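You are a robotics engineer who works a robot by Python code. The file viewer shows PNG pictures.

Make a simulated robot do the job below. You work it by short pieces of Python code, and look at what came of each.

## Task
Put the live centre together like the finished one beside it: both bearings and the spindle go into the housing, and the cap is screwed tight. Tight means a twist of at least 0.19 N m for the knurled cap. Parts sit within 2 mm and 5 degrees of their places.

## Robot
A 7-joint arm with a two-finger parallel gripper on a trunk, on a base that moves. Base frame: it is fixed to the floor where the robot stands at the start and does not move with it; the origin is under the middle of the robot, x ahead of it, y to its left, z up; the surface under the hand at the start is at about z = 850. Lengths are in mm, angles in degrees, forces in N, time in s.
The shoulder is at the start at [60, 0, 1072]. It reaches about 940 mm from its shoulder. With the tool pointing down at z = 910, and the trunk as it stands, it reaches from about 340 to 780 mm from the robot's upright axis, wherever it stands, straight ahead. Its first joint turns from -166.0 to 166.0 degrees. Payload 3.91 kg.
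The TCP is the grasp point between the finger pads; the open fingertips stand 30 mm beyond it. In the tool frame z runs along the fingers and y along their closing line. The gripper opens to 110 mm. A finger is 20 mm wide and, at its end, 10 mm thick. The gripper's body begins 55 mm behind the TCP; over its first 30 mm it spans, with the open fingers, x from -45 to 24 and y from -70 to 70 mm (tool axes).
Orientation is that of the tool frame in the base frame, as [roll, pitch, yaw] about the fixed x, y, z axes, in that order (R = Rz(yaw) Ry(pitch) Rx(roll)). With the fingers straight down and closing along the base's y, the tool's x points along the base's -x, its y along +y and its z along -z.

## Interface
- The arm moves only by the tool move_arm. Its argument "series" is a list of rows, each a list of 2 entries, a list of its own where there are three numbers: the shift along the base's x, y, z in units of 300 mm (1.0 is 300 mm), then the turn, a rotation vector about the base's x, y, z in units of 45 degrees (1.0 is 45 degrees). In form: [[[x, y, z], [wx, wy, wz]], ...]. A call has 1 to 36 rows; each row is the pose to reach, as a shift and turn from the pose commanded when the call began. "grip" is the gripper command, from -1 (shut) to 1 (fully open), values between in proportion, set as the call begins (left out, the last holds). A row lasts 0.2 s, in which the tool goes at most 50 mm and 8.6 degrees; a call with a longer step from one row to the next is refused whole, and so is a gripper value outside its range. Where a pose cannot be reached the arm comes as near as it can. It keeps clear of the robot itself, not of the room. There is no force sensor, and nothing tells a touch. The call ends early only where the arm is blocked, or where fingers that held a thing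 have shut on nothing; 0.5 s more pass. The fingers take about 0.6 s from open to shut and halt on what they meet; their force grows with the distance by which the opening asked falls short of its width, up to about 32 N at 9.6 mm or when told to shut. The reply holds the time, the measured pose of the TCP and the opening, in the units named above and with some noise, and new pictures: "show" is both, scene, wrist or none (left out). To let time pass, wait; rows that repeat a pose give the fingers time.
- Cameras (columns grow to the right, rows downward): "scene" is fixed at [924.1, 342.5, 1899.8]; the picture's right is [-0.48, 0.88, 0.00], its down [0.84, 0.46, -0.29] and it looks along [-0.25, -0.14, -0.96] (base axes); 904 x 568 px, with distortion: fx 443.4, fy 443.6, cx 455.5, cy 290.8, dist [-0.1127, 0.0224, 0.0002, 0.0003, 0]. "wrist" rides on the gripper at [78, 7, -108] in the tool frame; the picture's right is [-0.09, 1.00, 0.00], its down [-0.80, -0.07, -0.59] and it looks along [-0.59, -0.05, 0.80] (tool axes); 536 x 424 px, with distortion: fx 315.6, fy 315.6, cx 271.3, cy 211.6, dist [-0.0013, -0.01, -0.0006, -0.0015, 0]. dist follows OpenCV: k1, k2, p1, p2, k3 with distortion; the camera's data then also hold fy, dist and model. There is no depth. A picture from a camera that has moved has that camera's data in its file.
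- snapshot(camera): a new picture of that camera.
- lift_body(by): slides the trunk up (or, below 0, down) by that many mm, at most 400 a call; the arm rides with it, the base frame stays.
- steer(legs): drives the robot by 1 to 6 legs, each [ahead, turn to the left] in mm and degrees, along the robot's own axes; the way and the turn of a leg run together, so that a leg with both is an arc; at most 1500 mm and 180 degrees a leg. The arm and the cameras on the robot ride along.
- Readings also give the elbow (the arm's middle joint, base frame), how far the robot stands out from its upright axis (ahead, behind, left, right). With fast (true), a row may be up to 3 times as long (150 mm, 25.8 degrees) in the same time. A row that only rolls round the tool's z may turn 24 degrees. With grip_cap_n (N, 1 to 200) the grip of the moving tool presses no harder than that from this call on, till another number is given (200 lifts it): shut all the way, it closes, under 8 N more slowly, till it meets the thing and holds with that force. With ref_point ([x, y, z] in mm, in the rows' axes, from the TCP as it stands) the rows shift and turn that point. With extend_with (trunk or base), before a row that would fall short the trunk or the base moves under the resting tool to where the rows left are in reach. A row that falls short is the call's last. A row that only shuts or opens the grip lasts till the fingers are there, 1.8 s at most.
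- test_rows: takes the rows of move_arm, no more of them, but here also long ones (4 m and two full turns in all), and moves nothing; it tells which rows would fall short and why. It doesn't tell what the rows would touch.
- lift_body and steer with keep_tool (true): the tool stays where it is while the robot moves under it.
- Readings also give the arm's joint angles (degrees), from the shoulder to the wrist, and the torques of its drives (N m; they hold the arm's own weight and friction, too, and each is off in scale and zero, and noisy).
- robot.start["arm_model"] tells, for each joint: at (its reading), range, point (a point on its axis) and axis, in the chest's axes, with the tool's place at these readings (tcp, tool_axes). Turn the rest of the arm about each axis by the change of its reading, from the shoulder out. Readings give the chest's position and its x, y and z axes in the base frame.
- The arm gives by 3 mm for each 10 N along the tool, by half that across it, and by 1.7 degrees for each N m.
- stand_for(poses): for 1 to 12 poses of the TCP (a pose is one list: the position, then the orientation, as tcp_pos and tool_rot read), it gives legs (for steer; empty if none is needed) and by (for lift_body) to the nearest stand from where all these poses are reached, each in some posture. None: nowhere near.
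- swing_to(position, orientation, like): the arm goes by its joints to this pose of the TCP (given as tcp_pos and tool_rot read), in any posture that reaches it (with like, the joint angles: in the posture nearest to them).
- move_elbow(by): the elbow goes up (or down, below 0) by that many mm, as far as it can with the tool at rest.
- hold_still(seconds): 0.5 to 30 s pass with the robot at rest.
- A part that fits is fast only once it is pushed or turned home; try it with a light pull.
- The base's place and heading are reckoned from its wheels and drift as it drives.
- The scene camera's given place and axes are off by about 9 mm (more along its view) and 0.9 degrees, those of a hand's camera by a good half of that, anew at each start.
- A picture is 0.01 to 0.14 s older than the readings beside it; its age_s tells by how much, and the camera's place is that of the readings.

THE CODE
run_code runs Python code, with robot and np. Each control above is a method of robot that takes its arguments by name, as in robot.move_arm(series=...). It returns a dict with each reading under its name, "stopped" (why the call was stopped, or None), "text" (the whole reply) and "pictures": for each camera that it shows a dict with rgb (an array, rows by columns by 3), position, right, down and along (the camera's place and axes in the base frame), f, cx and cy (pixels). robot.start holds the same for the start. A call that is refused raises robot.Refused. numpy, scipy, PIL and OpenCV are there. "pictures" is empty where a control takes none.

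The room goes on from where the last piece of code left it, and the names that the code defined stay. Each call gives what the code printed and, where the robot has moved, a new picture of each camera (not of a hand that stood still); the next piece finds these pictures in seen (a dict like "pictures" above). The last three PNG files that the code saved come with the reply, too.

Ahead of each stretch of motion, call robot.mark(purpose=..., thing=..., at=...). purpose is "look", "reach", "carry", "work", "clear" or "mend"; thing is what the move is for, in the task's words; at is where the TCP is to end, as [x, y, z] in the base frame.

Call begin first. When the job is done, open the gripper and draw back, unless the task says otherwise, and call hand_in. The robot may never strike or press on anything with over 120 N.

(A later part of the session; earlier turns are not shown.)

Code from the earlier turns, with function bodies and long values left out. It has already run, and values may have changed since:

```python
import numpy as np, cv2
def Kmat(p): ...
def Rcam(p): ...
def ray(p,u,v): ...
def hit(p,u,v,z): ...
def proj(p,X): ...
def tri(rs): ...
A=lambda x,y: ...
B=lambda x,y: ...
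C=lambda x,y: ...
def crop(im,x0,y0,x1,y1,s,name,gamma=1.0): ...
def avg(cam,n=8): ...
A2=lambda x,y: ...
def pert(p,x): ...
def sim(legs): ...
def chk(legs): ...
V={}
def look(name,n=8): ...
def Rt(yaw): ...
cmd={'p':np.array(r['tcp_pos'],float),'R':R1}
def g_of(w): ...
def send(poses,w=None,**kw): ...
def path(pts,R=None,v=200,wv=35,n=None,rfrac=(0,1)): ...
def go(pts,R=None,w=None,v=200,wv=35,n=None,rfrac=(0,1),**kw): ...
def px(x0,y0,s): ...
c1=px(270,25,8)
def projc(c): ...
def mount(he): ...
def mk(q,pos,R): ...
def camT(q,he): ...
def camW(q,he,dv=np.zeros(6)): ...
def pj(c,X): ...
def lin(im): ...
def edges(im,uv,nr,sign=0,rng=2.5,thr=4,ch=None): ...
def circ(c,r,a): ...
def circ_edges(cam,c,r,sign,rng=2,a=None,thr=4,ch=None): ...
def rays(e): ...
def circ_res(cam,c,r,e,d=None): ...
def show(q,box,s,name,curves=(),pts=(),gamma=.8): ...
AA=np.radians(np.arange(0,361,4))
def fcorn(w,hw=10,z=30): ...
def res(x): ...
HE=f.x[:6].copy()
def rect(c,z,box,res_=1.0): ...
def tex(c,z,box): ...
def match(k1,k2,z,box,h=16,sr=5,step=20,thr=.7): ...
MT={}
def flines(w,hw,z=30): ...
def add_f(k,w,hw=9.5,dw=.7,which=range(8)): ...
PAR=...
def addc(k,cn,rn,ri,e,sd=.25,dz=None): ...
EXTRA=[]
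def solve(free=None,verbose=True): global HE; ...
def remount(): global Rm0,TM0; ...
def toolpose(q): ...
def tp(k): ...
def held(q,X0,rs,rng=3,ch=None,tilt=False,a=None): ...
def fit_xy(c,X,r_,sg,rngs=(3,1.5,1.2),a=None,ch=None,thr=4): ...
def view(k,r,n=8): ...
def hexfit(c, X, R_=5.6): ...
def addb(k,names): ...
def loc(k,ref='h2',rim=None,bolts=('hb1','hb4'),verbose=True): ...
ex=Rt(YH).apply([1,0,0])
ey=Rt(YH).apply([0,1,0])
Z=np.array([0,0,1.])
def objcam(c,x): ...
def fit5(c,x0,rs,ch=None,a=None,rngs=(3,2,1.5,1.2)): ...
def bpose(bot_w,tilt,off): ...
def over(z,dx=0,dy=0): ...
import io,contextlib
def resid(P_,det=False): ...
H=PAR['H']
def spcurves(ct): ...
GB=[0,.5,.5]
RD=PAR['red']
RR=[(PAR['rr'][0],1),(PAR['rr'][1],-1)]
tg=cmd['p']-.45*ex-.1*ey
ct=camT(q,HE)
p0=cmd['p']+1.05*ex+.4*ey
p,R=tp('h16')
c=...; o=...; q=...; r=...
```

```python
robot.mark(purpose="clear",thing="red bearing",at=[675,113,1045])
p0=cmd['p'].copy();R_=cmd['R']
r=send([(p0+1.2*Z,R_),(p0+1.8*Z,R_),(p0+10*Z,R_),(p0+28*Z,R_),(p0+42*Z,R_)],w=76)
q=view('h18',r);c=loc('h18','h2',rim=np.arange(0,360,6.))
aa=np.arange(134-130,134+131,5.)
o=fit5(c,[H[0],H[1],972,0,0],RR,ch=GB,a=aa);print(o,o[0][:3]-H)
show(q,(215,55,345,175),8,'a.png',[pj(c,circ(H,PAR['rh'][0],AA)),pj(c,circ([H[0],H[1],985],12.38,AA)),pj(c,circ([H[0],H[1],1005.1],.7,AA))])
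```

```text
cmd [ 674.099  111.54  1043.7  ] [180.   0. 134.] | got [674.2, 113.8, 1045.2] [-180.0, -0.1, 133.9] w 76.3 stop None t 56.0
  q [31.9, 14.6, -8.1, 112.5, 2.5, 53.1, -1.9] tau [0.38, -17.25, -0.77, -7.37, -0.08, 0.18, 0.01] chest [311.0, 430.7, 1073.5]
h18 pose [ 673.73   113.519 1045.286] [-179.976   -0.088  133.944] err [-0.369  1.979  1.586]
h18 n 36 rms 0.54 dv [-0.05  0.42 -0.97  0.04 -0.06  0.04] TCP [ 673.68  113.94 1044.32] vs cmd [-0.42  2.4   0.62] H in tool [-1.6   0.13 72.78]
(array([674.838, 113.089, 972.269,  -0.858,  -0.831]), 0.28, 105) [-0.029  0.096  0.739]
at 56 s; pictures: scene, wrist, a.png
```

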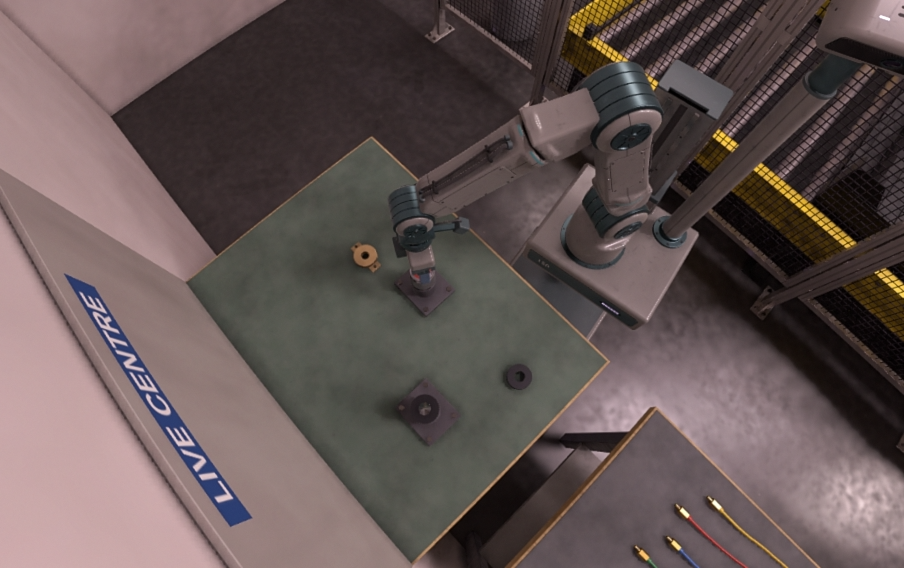

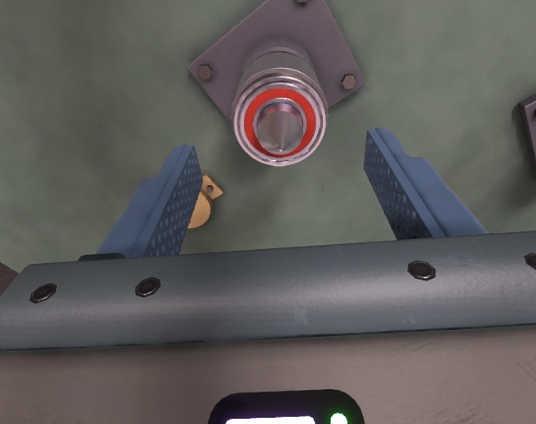

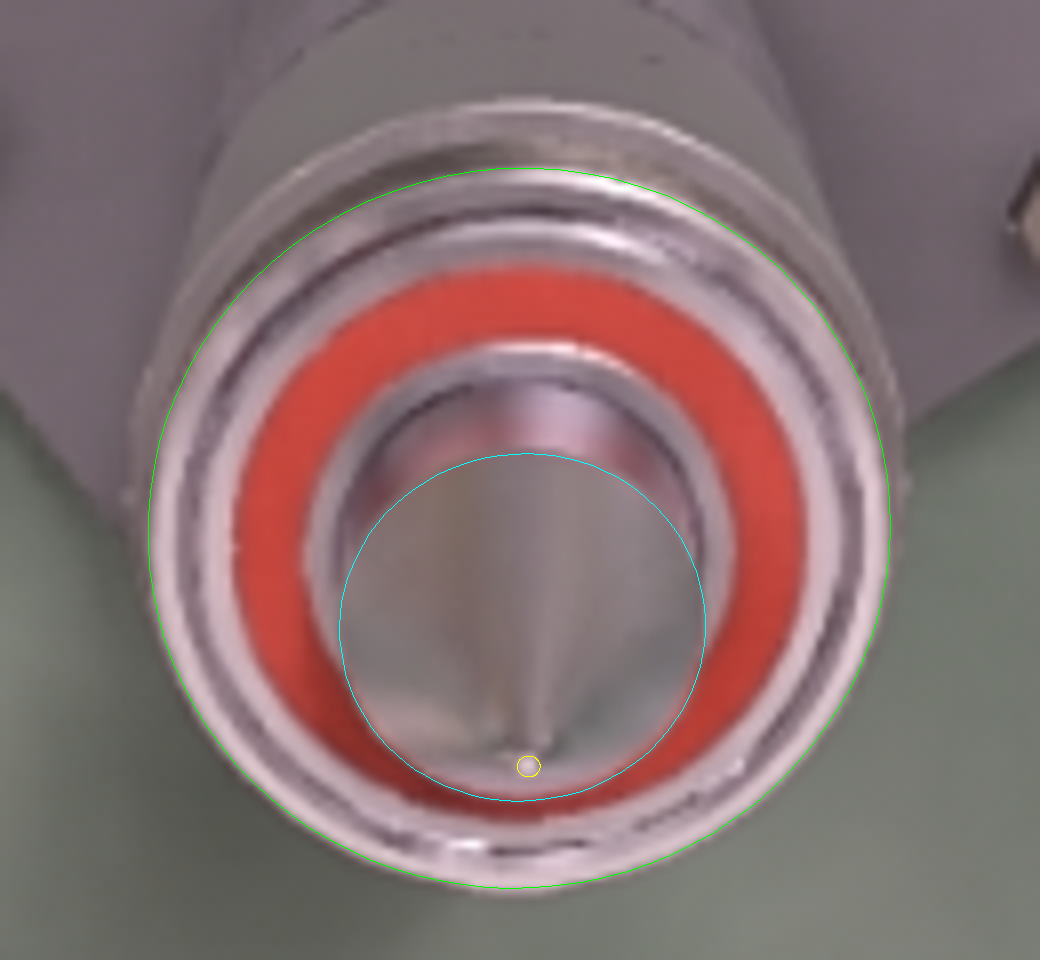

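```python
cv1=camW(V['v1'],HE,PAR['v1']);cv2_=camW(V['v2'],HE,PAR['v2']);cr1=camW(V['r1'],HE,PAR['r1'])
for i,sg in((0,1),(1,-1)):
    X,r_,e,sd=fit_xy(camW(V['r2'],HE),RD,PAR['rr'][i],sg,(2,1.5,1.2),ch=GB);addc('r2','red','rr',i,e,.4)
solve(['r2','r1','red','rr'],False);cr2=camW(V['r2'],HE,PAR['r2'])
CP=tri([ray(cv1,*c1(373,288)),ray(cr1,110.5,18)]);print(CP);CP=CP[0]
PAR['cap']=CP.copy();PAR['rc']=np.array([29.7,13.]);G=[0,1,0];E={}
for k,c in(('v1',cv1),('r1',cr1),('r2',cr2)):
    d=CP-c['position'];a0=np.degrees(np.arctan2(d[1],d[0]))
    X,r_,e,sd=fit_xy(c,CP,29.7,1,a=np.arange(a0-85,a0+86,3.),ch=G,thr=3);print(k,X,r_,len(e),sd);addc(k,'cap','rc',0,e,.7);E[k]=[e]
    if k!='r2':
        X,r_,e,sd=fit_xy(c,X,13,-1,a=np.arange(a0+95,a0+266,5.),ch=[-1,1,0],thr=1);print(k,X,r_,len(e),sd);addc(k,'cap','rc',1,e,.7);E[k].append(e)
SC=np.array([*((PAR['sb1']+PAR['sb3'])/2)[:2],977.]);PAR['scap']=SC.copy()
for k,c in(('v1',cv1),('v2',cv2_)):
    d=SC-c['position'];a0=np.degrees(np.arctan2(d[1],d[0]))
    X,r_,e,sd=fit_xy(c,SC,29.7,1,a=np.arange(a0-(85 if k=='v1' else 20),a0+86,3.),ch=G,thr=3);print(k,X,r_,len(e),sd);addc(k,'scap','rc',0,e,.7)
EXTRA.append(lambda P_,c:((P_['sb1']+P_['sb3'])/2-P_['scap'])[:2]/.2)
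solve(['cap','rc','scap'],False);CP=PAR['cap'];SC=PAR['scap']
show(V['r2'],(0,0,130,125),8,'a.png',[pj(cr2,circ(CP,PAR['rc'][0],AA)),pj(cr2,circ(CP,PAR['rc'][1],AA)),pj(cr2,circ([*CP[:2],849.5],PAR['rc'][0],AA))],E['r2'],.6)
show(V['r1'],(35,0,185,90),8,'b.png',[pj(cr1,circ(CP,PAR['rc'][0],AA)),pj(cr1,circ(CP,PAR['rc'][1],AA)),pj(cr1,circ([*CP[:2],849.5],PAR['rc'][0],AA))],E['r1'],.6)
show(V['v2'],(165,150,250,240),11,'c.png',[pj(cv2_,circ(SC,PAR['rc'][0],AA)),pj(cv2_,circ(SC-[0,0,CP[2]-849.5],PAR['rc'][0],AA)),pj(cv2_,circ([*SC[:2],985],12.38,AA))],gamma=.6)
def rows_of(poses): return [[list((p-cmd['p'])/300),list(np.degrees((R*cmd['R'].inv()).as_rotvec())/45)] for p,R in poses]
print(robot.test_rows(series=rows_of([(np.array([720,270,1030]),Rt(215)),(np.array([CP[0],CP[1],950]),Rt(294)),(np.array([CP[0],CP[1],882]),Rt(294)),(np.array([700,200,1065]),Rt(294)),(over(1000),Rt(294))]))['text'])
```

```text
r2 [-0.49 -0.08  0.11  0.01  0.01  0.  ] +- [0.09 0.16 0.24 0.05 0.05 0.05]
r1 [-0.67  0.32  0.18 -0.02  0.02  0.04] +- [0.12 0.18 0.2  0.05 0.06 0.04]
red [864.4  440.98 861.25] +- [0.11 0.07 0.32]
rr [20.62 15.49] +- [0.05 0.04]
(array([756.813, 421.872, 858.03 ]), [np.float64(1.4991097546652101), np.float64(1.4991097546651948)])
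v1 [755.967 422.338 858.03 ] 30.65970154058544 45 0.26591164079967416
v1 [756.233 422.654 858.03 ] 12.630629881969071 35 0.14305790995240686
r1 [754.184 421.403 858.03 ] 31.254537801604595 15 0.46381851064641383
r1 [753.824 420.58  858.03 ] 13.313973471781223 20 0.11527705277681799
r2 [759.997 411.772 858.03 ] 20.55053130663953 8 0.4309361624944284
v1 [933.011 276.341 977.   ] 29.755744283048887 57 0.12546100978385546
v2 [932.708 276.079 977.   ] 29.800625625420885 36 0.1699188392785847
cap [755.49 422.27 862.51] +- [0.1  0.13 0.56]
rc [29.87 12.7 ] +- [0.19 0.14]
scap [931.52 276.78 978.43] +- [0.19 0.15 0.37]
every row is in reach
at 56 s; pictures: scene, wrist, a.png, b.png, c.png
```

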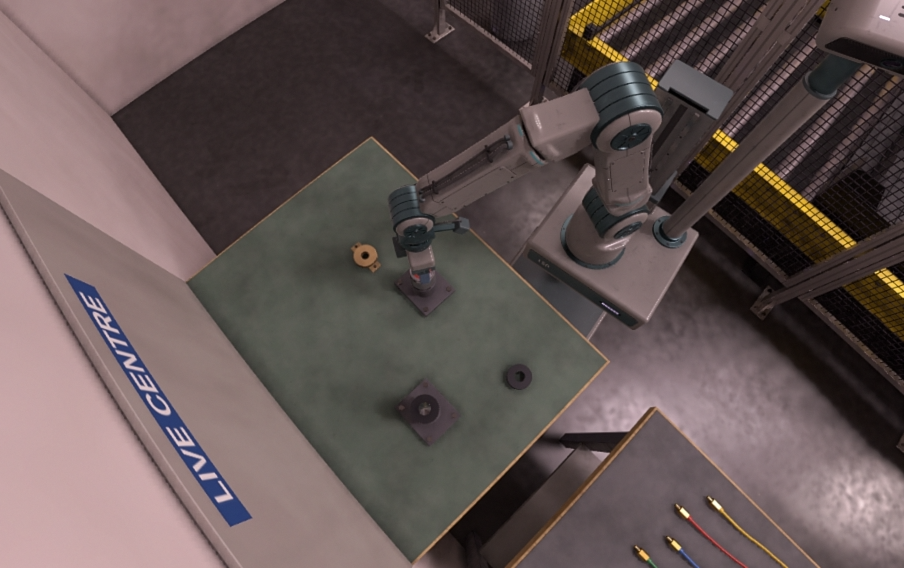

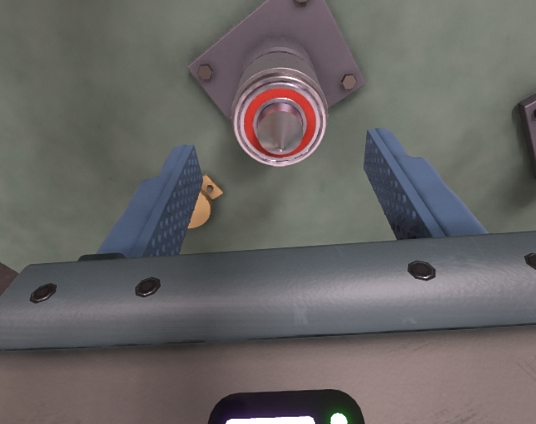

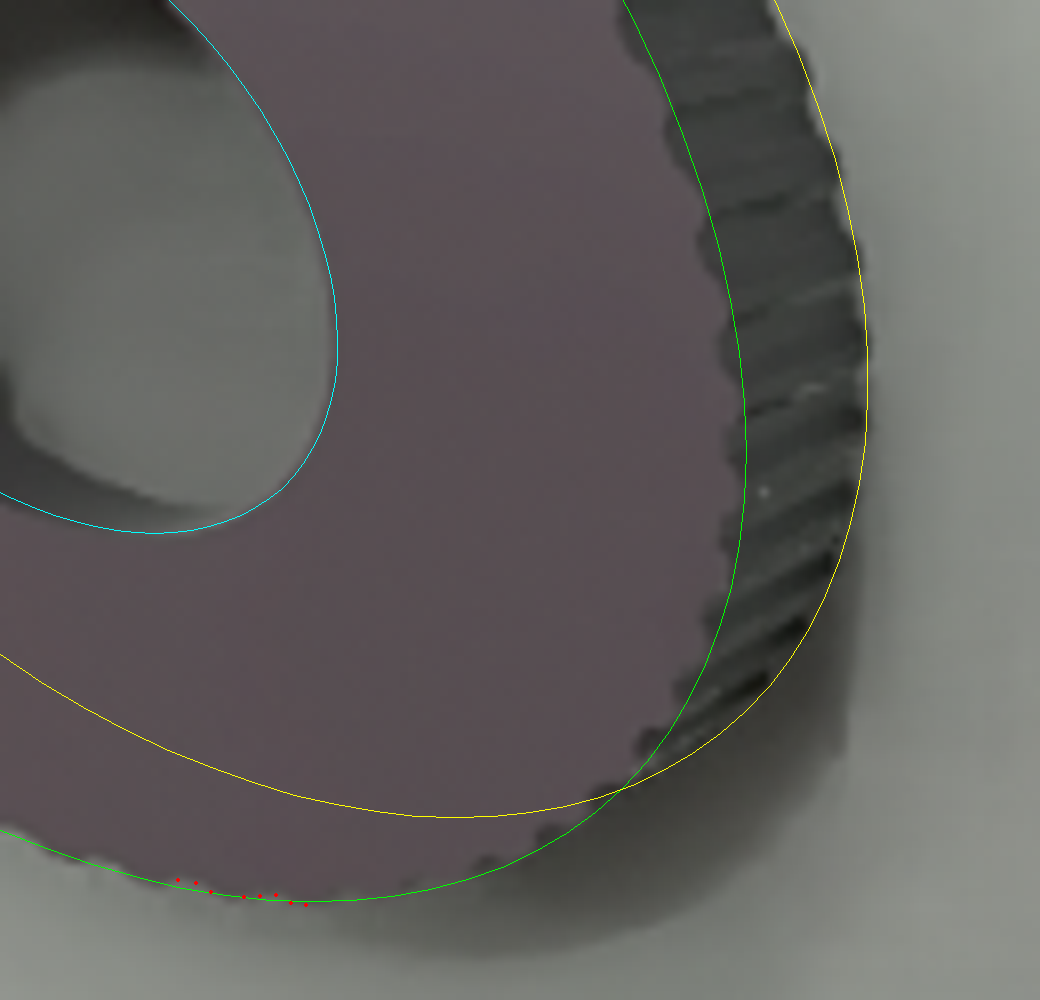

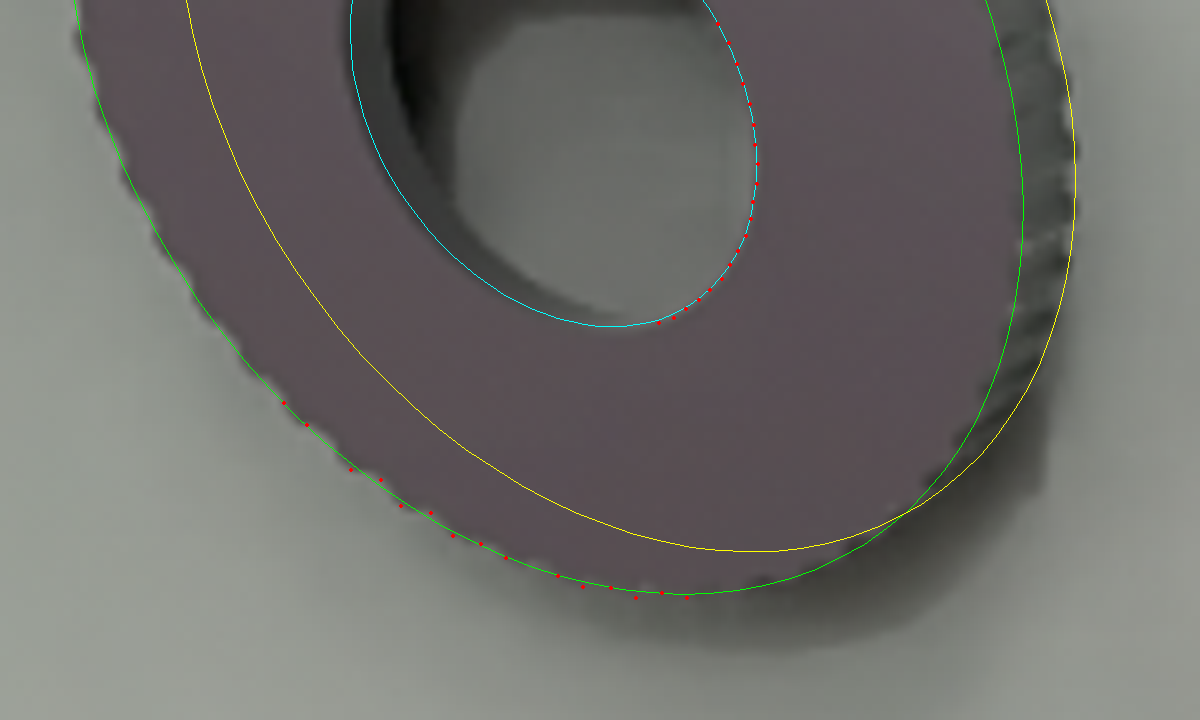

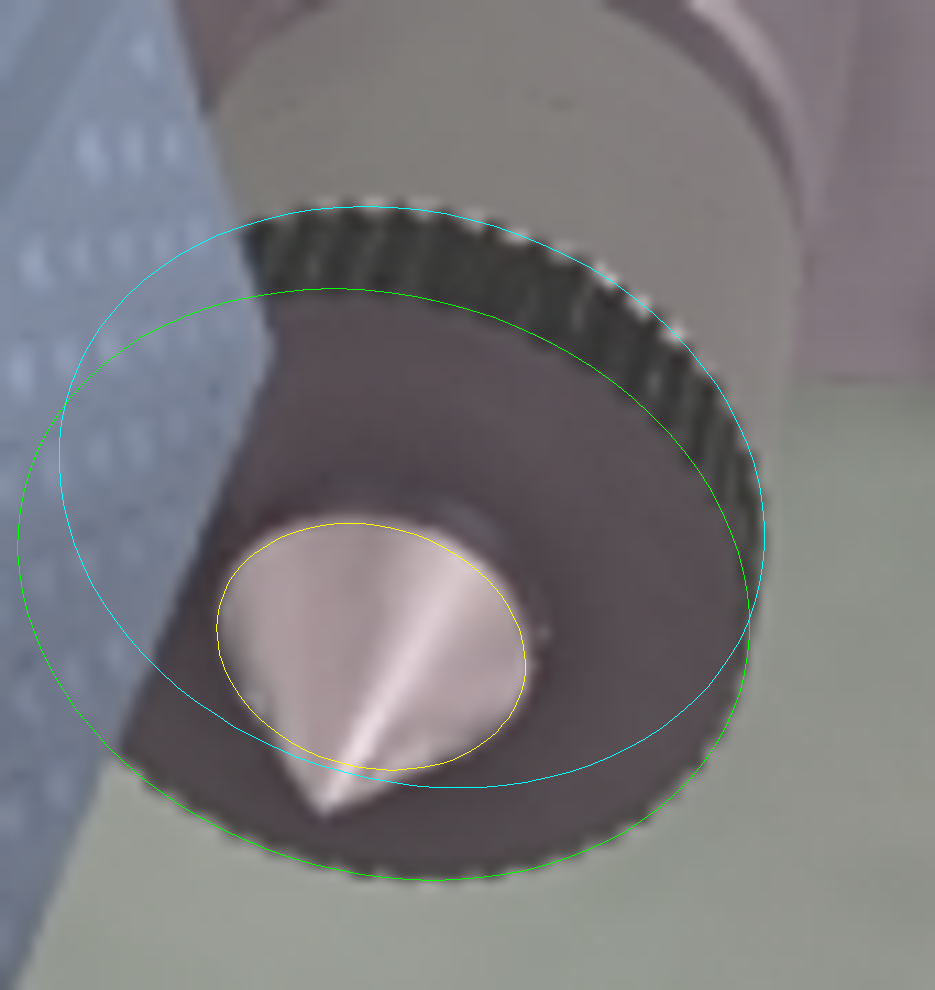

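```python
YC=294
robot.mark(purpose="reach",thing="knurled cap",at=[755,422,883])
r=go([[690,175,1052],[735,340,1010],[CP[0]-1,CP[1]-5,945]],Rt(YC),v=200,wv=41)
q=view('k1',r);c=camW(q,HE)
show(q,(205,55,355,190),7,'a.png',[pj(c,circ(CP,PAR['rc'][0],AA)),pj(c,circ(CP,PAR['rc'][1],AA))],gamma=.6)
```

```text
cmd [754.487 417.266 945.   ] [-180.    0.  -66.] | got [754.3, 419.8, 945.4] [-180.0, -0.2, -65.7] w 76.3 stop None t 60.7
  q [17.4, 20.6, 26.8, 127.4, -16.4, 35.1, -99.4] tau [0.66, -16.56, 0.72, -5.11, -0.04, -0.06, 0.0] chest [310.7, 430.8, 1073.9]
k1 pose [754.585 419.662 945.933] [-179.959   -0.215  -65.689] err [0.098 2.396 0.933]
at 61 s; pictures: scene, wrist, a.png
```

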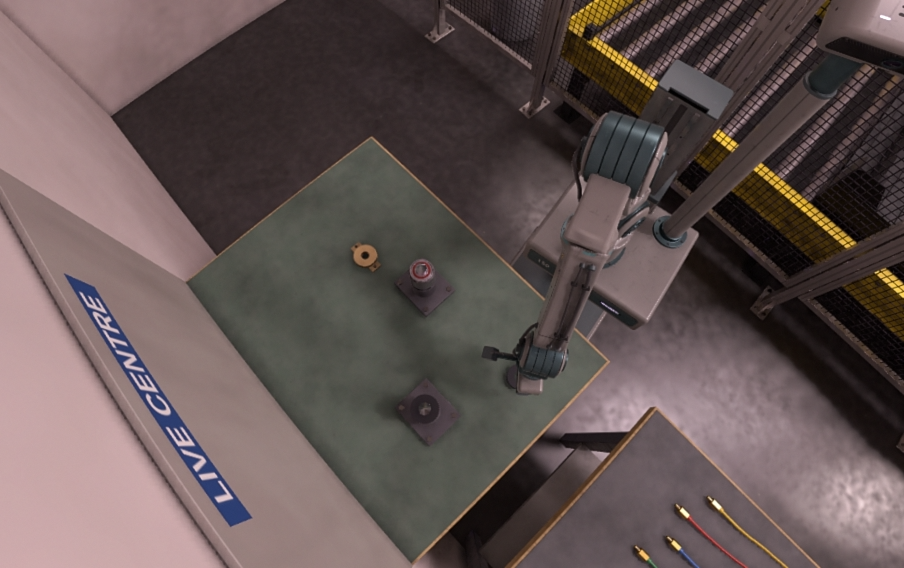

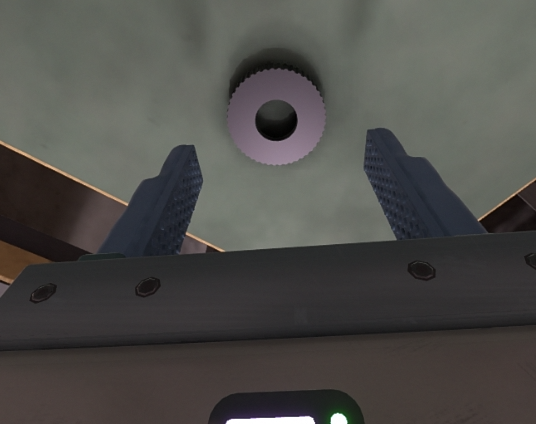

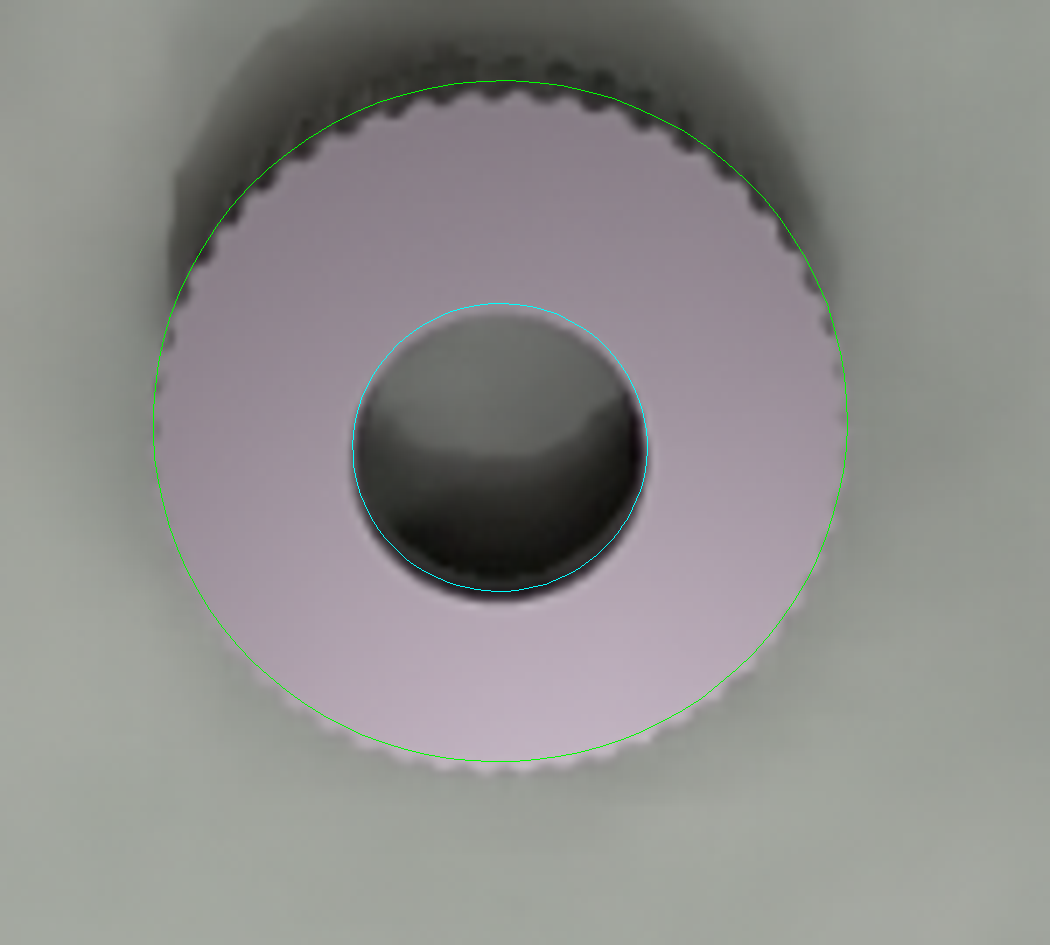

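```python
X,r_,e,sd=fit_xy(c,CP+[-.3,.8,0],12.7,1,(2,1.5,1.2));print(X,r_,len(e),sd);addc('k1','cap','rc',1,e,.3)
X,r_,e,sd=fit_xy(cr2,CP,12.7,-1,(1.5,),ch=[-1,1,0],thr=1);print(len(e),sd);addc('r2','cap','rc',1,e,.6)
for a in('v1','r1'):
    m=match(a,'k1',849.3,(600,250,950,600),step=12);print(len(m))
    if len(m):MT[a,'k1']=(m,rays(m[:,:2]))
solve(['k1','cap','rc'],False);CP=PAR['cap'];p,R=tp('k1');e_=p-cmd['p'];print(e_)
tg=np.array([CP[0],CP[1],883.2])-.5*(e_+[.6,1.9,.5])
r=go([tg+[0,-.5,28],tg],v=90)
q=view('k2',r);ct=camT(q,HE);RC=[(PAR['rc'][1],1)]
o=held(q,[0,0,20.5],RC);print(o);x=o[0]
show(q,(190,85,380,225),6,'a.png',[pj(ct,circ(x[:3]+[0,0,dz],rr,AA)) for dz in(0,13.3) for rr in(29.87,12.7)],gamma=.6)
```

```text
[755.194 423.217 862.51 ] 12.845398403175935 60 0.10710200062976433
26 0.14849289517830855
0
0
k1 [ 0.19 -0.61 -0.07 -0.01 -0.   -0.  ] +- [0.11 0.21 0.47 0.05 0.05 0.05]
cap [755.46 422.38 863.05] +- [0.08 0.09 0.17]
rc [29.78 12.81] +- [0.08 0.04]
[0.283 1.782 0.858]
cmd [755.023 420.534 882.521] [-180.    0.  -66.] | got [755.1, 421.6, 883.4] [180.0, -0.2, -65.9] w 76.3 stop None t 62.1
  q [11.6, 29.0, 20.8, 128.7, -23.7, 25.8, -92.4] tau [0.16, -19.59, 0.57, -3.9, -0.12, -0.04, 0.06] chest [311.0, 430.8, 1073.9]
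k2 pose [755.31  421.779 882.654] [179.972  -0.213 -65.912] err [0.287 1.245 0.133]
(array([-1.018, -0.221, 18.986]), np.float64(0.13857587781188327), 54)
at 62 s; pictures: scene, wrist, a.png
```

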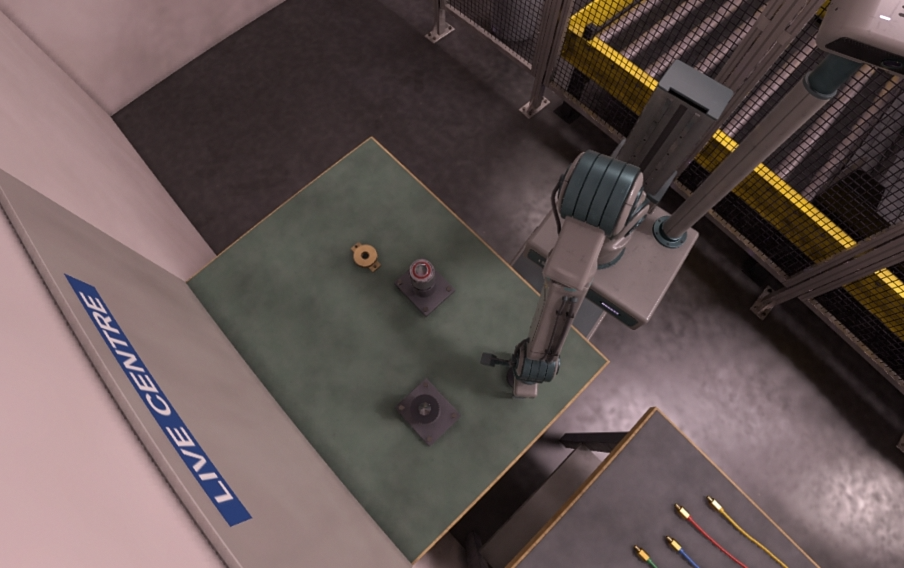

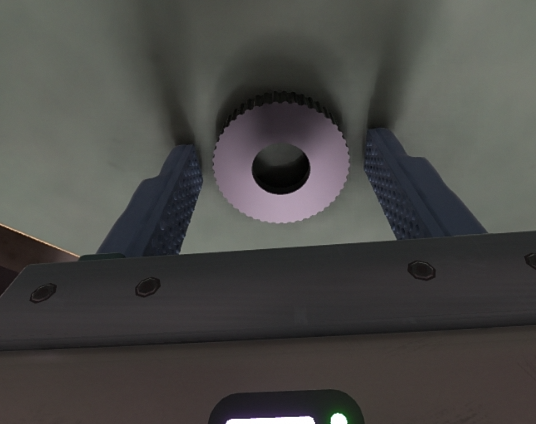

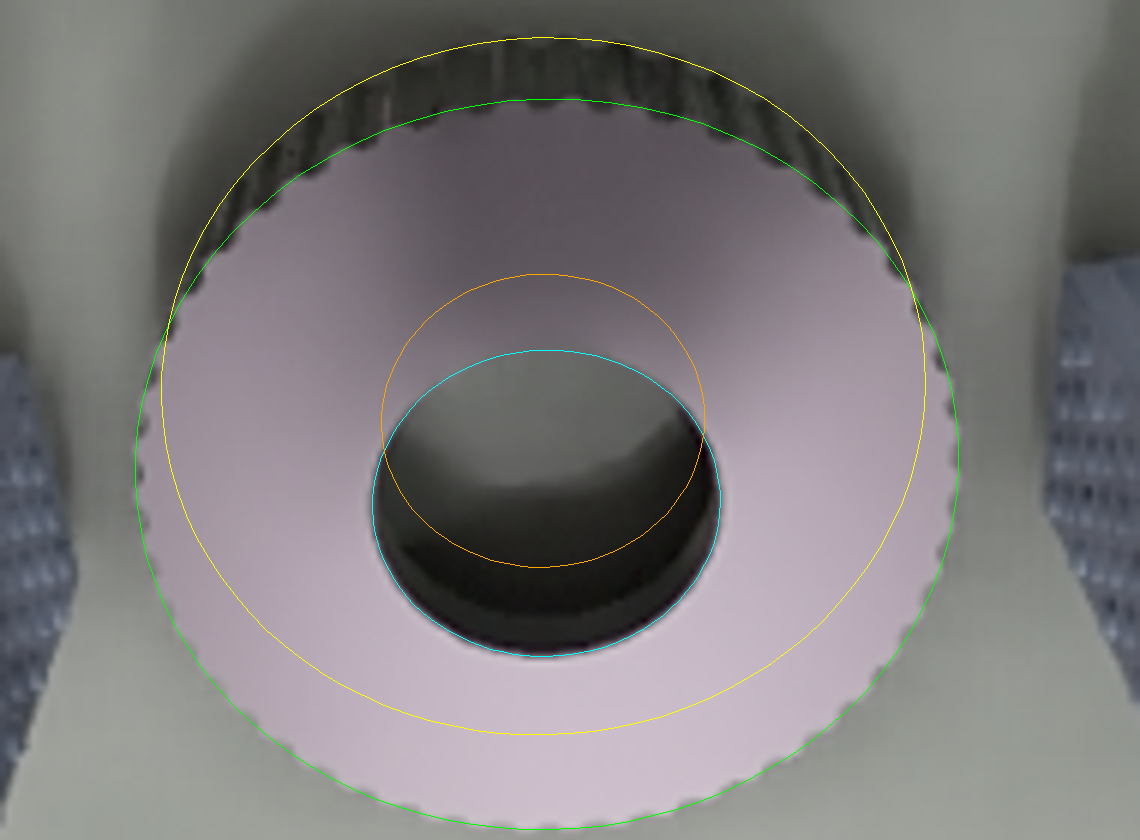

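```python
r=send([(cmd['p'],cmd['R'])],w=0)
q=look('g3',4);q['r']=r;remount();o=held(q,[-1,0,19],RC);print(o);cap_t=o[0]
assert 56<r['gripper_width']<61.5
robot.mark(purpose="carry",thing="knurled cap onto the housing",at=[675,113,1001])
OFF=np.array([.8,1.7,1.2])
def cappose(ztop,yaw,d=np.zeros(3)):
    R=Rt(yaw);return np.array([H[0],H[1],ztop])+d-R.apply(cap_t)-OFF,R
p0=cmd['p'].copy();tg=cappose(1026,YC)[0]
r=go([p0+[-1,-5,45],[725,310,1025],[686,155,1070],tg+[1,4,20],tg],v=190)
q=view('h19',r);c=camW(q,HE);ct=camT(q,HE)
print(held(q,cap_t,RC))
show(q,(190,40,380,225),5,'a.png',[pj(c,circ(H,PAR['rh'][0],AA)),pj(c,circ([H[0],H[1],985],12.38,AA)),pj(c,circ([H[0],H[1],1005.1],.7,AA))])
```

```text
cmd [755.023 420.534 882.521] [-180.    0.  -66.] | got [755.1, 421.7, 883.5] [180.0, -0.2, -65.9] w 59.2 stop None t 63.1
  q [11.6, 29.0, 20.8, 128.7, -23.7, 25.8, -92.4] tau [-0.08, -19.58, 0.53, -4.03, -0.2, -0.06, 0.07] chest [310.9, 430.8, 1073.9]
(array([-0.908, -0.016, 19.056]), np.float64(0.13735259087788312), 55)
cmd [ 674.421  110.457 1043.856] [-180.    0.  -66.] | got [674.5, 112.2, 1044.3] [180.0, -0.2, -65.9] w 59.2 stop None t 66.2
  q [53.0, 15.3, 16.4, 112.4, -5.5, 52.9, -154.6] tau [0.11, -18.58, 0.32, -7.16, -0.06, -0.04, 0.06] chest [310.8, 430.8, 1073.9]
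h19 pose [ 674.853  112.763 1044.134] [179.964  -0.208 -65.939] err [0.432 2.307 0.277]
(array([-0.807, -0.066, 18.931]), np.float64(0.33350452492701005), 40)
at 66 s; pictures: scene, wrist, a.png
```

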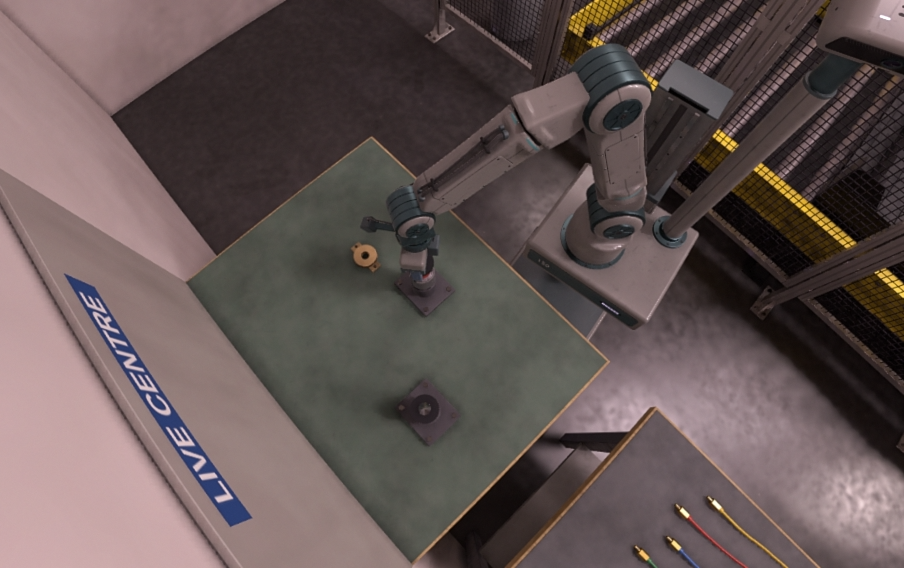

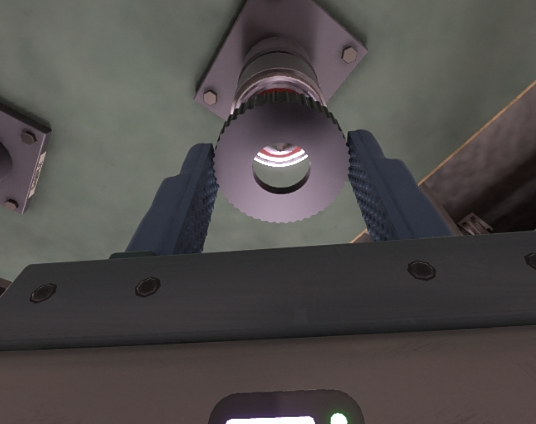

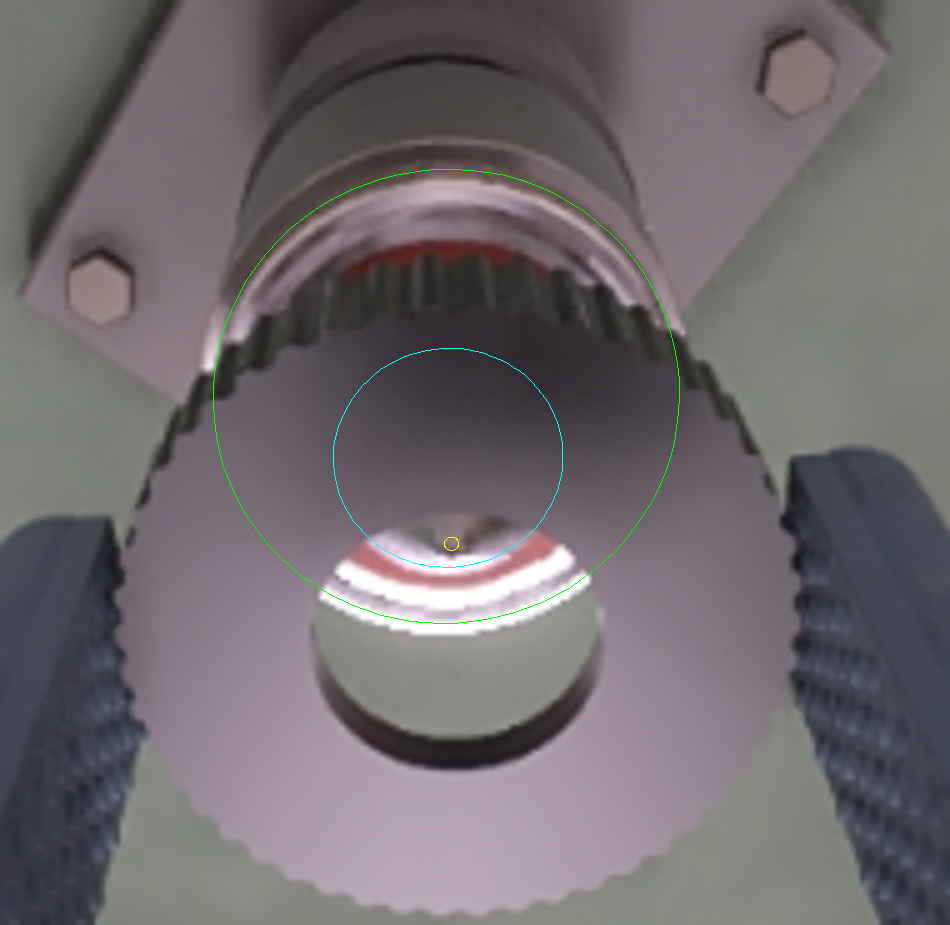

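```python
aa=np.arange(YC-55,YC+56,5.)
c=loc('h19','h2',rim=aa)
addb('h19',['hb1','hb4']);addc('h19','H','rh',0,circ_edges(c,H,PAR['rh'][0],-1,1.3,a=aa),.6)
for a in('h2','h1','v1'):
    m=match(a,'h19',849.3,(520,-50,950,420),step=14);print(len(m))
    if len(m):MT[a,'h19']=(m,rays(m[:,:2]))
X,r_,e,sd=fit_xy(camW(V['k2'],HE),CP,12.8,1,(2,1.5,1.2));addc('k2','cap','rc',1,e,.3)
skip=[k for k in PAR if k in V and not any(k in m for m in MT) and k not in('r2','k2')]
buf=io.StringIO()
with contextlib.redirect_stdout(buf): solve([k for k in PAR if k not in skip],False)
print('\n'.join(l for l in buf.getvalue().split('\n') if l.split(' ')[0] in('he','zt','H','h19','k1','k2','cap','scap','rc','stip','Bin')))
H=PAR['H'];RC=[(PAR['rc'][1],1)];cap_t=held(V['g3'],cap_t,RC)[0];p,R=tp('h19');print(cap_t,R.inv().apply(H-p),p-cmd['p'],R.as_euler('xyz',degrees=True))
c=camW(q,HE,PAR['h19'])
show(q,(220,55,340,200),7,'a.png',[pj(c,circ(H,PAR['rh'][0],AA)),pj(c,circ([H[0],H[1],985],12.38,AA)),pj(c,circ([H[0],H[1],1005.1],.7,AA))])
```

```text
h19 n 36 rms 0.86 dv [ 0.19 -0.91 -0.45  0.07 -0.01  0.06] TCP [ 675.05  111.85 1043.69] vs cmd [ 0.62  1.39 -0.17] H in tool [-1.3  -0.3  72.15]
h19 hb1 [209.46   97.767] [0.024 0.223 5.114] 12.405534302470834
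h19 hb4 [349.219  54.726] [-0.045  0.012  5.087] 11.682248305556728
36
25
58
he [-10.02  -4.45   5.07   0.26  -0.45   0.34] +- [0.12 0.08 0.18 0.03 0.03 0.03]
zt [849.61] +- [0.3]
stip [ 932.81  276.92 1005.22] +- [2.15 1.25 2.84]
H [674.93 113.32 971.83] +- [0.16 0.19 0.3 ]
Bin [674.92 113.12 954.64] +- [0.19 0.22 0.55]
cap [755.5  422.25 863.43] +- [0.06 0.11 0.31]
rc [29.67 12.8 ] +- [0.11 0.03]
scap [931.34 276.98 979.06] +- [0.29 0.19 0.45]
k2 [ 0.36 -0.4  -0.37 -0.    0.   -0.  ] +- [0.08 0.15 0.3  0.05 0.05 0.05]
h19 [ 0.16 -0.47 -0.31  0.03  0.02  0.04] +- [0.19 0.28 0.32 0.05 0.05 0.04]
[-0.771 -0.026 18.809] [-1.195 -0.4   71.999] [ 0.596  1.835 -0.028] [179.954  -0.174 -65.899]
at 66 s; pictures: a.png
```

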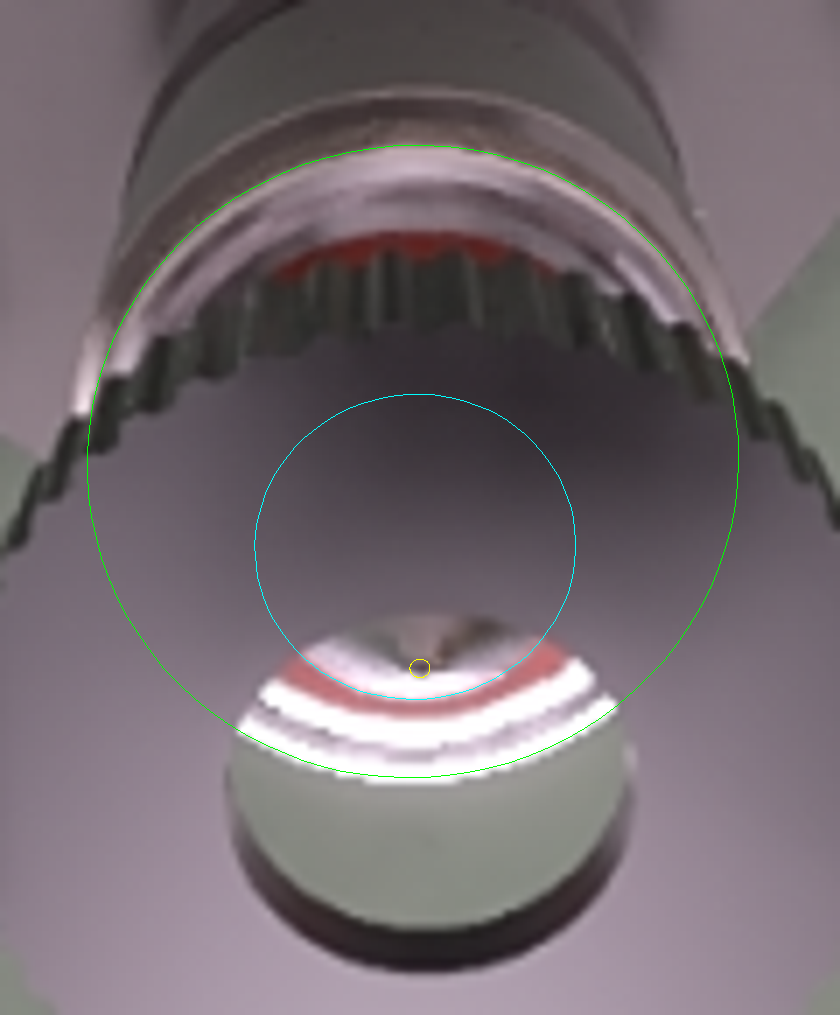

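```python
tg=cmd['p']+Rt(YC).apply([-.9,-.35,0]);tg[2]=1010.8
r=go([tg],v=55)
q=view('h20',r);c=loc('h20','h19');ct=camT(q,HE)
show(q,(200,70,360,230),6,'a.png',[pj(c,circ([H[0],H[1],985.3],12.38,AA)),pj(c,circ([H[0],H[1],1005.3],.7,AA)),pj(ct,circ(cap_t,12.8,AA)),pj(ct,circ(cap_t,29.87,AA))])
```

```text
cmd [ 674.375  111.421 1010.8  ] [-180.    0.  -66.] | got [675.5, 113.4, 1012.1] [180.0, -0.2, -65.9] w 59.2 stop None t 67.6
  q [52.4, 18.0, 15.9, 114.7, -6.7, 48.0, -153.5] tau [0.22, -18.5, 0.07, -7.37, -0.1, 0.08, 0.03] chest [310.9, 430.7, 1073.9]
h20 pose [ 675.724  113.301 1012.209] [179.959  -0.166 -65.939] err [1.349 1.879 1.409]
h20 n 61 rms 0.69 dv [-0.26 -0.2  -0.16 -0.01  0.04  0.12] TCP [ 675.47  113.1  1012.05] vs cmd [1.09 1.68 1.25] H in tool [-0.53  0.34 40.23]
at 68 s; pictures: scene, wrist, a.png
```

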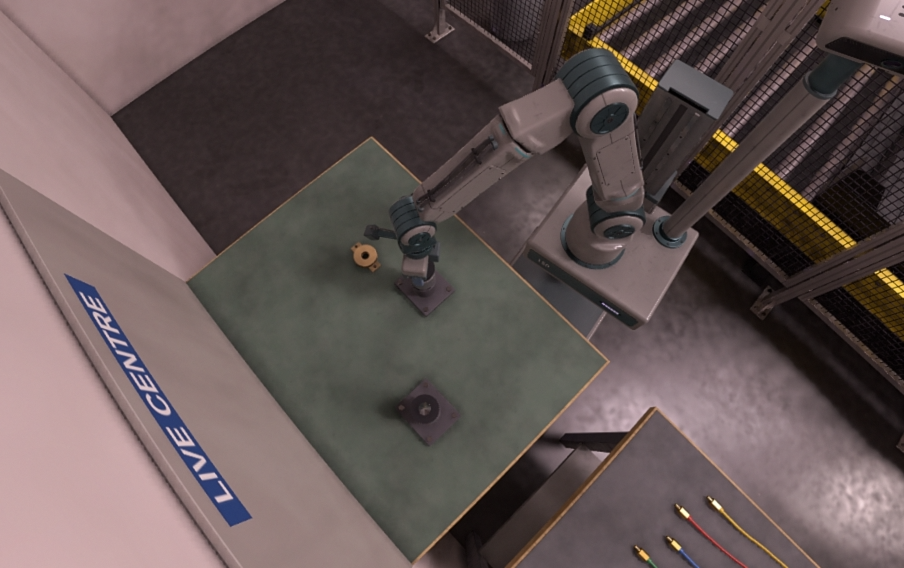

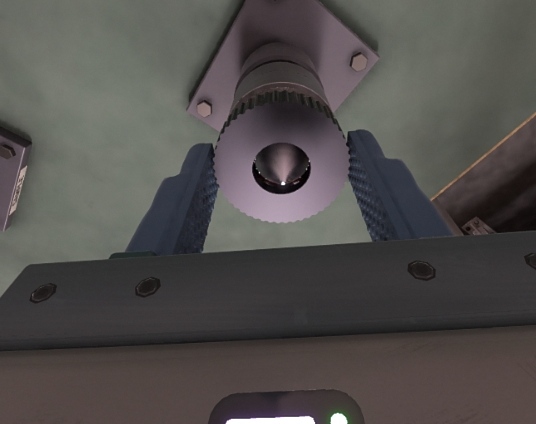

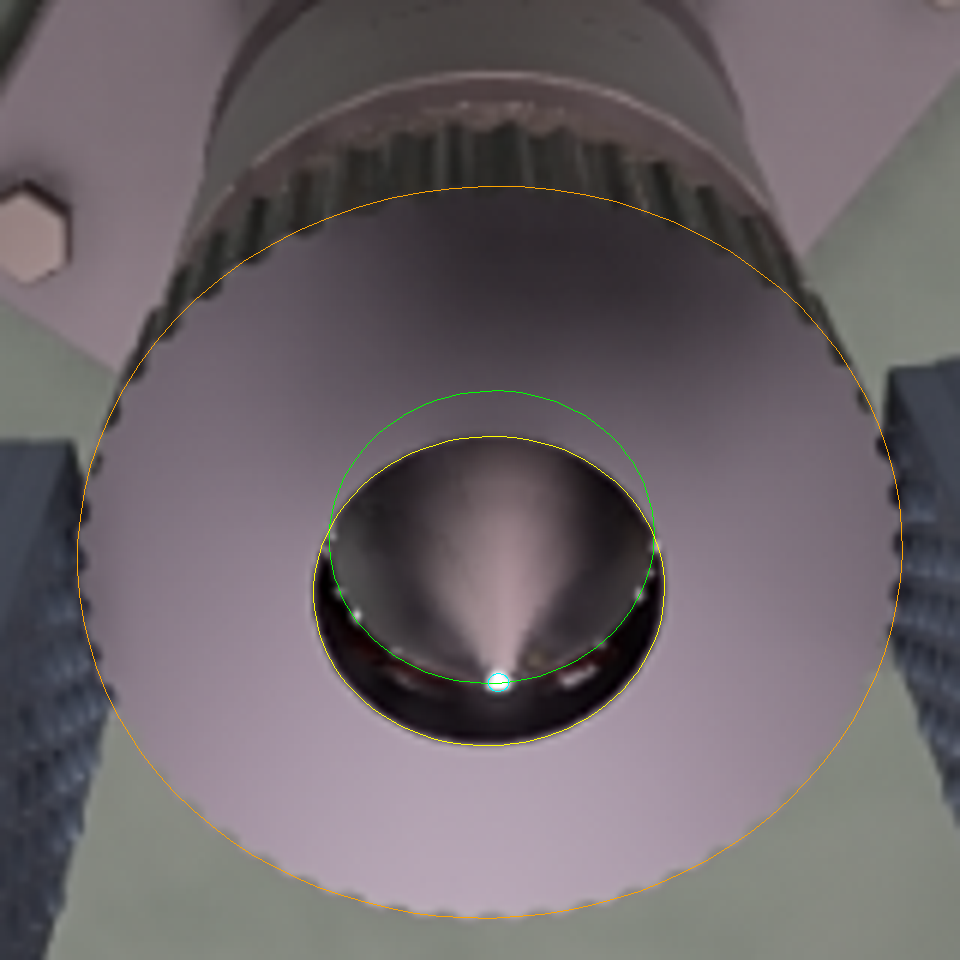

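```python
p0=cmd['p']+Rt(YC).apply([.2,.3,0])
r=send([(p0-Z*d,cmd['R']) for d in(1.5,3.5,5.5,7.5,9.5)])
def capstate(k,r,ref='h20',bolts=('hb1','hb4')):
    q=view(k,r,6);c=loc(k,ref,bolts=bolts);p,R=tp(k);t=p+R.apply(cap_t);print('cap top',t-[H[0],H[1],0],'z lag',(p-cmd['p'])[2].round(2));return q,c,p
q,c,p=capstate('h21',r)
if p[2]-cmd['p'][2]<2.2:
    r=send([(p0-Z*d,cmd['R']) for d in(11,12.5)]);q,c,p=capstate('h22',r)
def capshow(q,c,nm='a.png'): show(q,(200,70,360,230),6,nm,[pj(c,circ([H[0],H[1],985.3],12.38,AA)),pj(c,circ([H[0],H[1],1005.3],.7,AA)),pj(ct,circ(cap_t,12.8,AA)),pj(ct,circ(cap_t,29.87,AA))],gamma=.65)
capshow(q,c)
```

```text
cmd [ 674.182  111.117 1001.3  ] [-180.    0.  -66.] | got [676.1, 112.0, 1002.3] [180.0, -0.2, -65.9] w 59.2 stop None t 68.9
  q [52.3, 18.9, 15.8, 115.1, -7.0, 46.7, -153.3] tau [0.45, -18.35, 0.08, -6.95, -0.04, -0.46, -0.01] chest [310.8, 430.9, 1073.9]
h21 pose [ 676.349  112.279 1002.913] [-179.978   -0.213  -65.95 ] err [2.166 1.163 1.613]
h21 n 57 rms 0.68 dv [-1.26  0.14  0.3  -0.01  0.05  0.08] TCP [ 675.09  112.42 1003.22] vs cmd [0.91 1.31 1.92] H in tool [-1.   -0.24 31.39]
cap top [ -0.116  -0.25  984.405] z lag 1.92
cmd [674.182 111.117 998.3  ] [-180.    0.  -66.] | got [676.1, 112.0, 1002.3] [180.0, -0.2, -65.9] w 59.2 stop None t 69.5
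  q [52.3, 19.0, 15.7, 115.1, -7.1, 46.6, -153.2] tau [0.13, -13.77, -0.2, -4.99, -0.29, -0.31, 0.06] chest [310.5, 431.1, 1074.0]
h22 pose [ 676.303  112.307 1002.885] [-179.977   -0.23   -65.951] err [2.121 1.19  4.585]
h22 n 56 rms 0.63 dv [-1.22  0.13  0.09 -0.    0.02  0.1 ] TCP [ 675.09  112.44 1002.97] vs cmd [0.91 1.32 4.67] H in tool [-0.99 -0.22 31.14]
cap top [ -0.104  -0.235 984.163] z lag 4.67
at 70 s; pictures: scene, wrist, a.png
```

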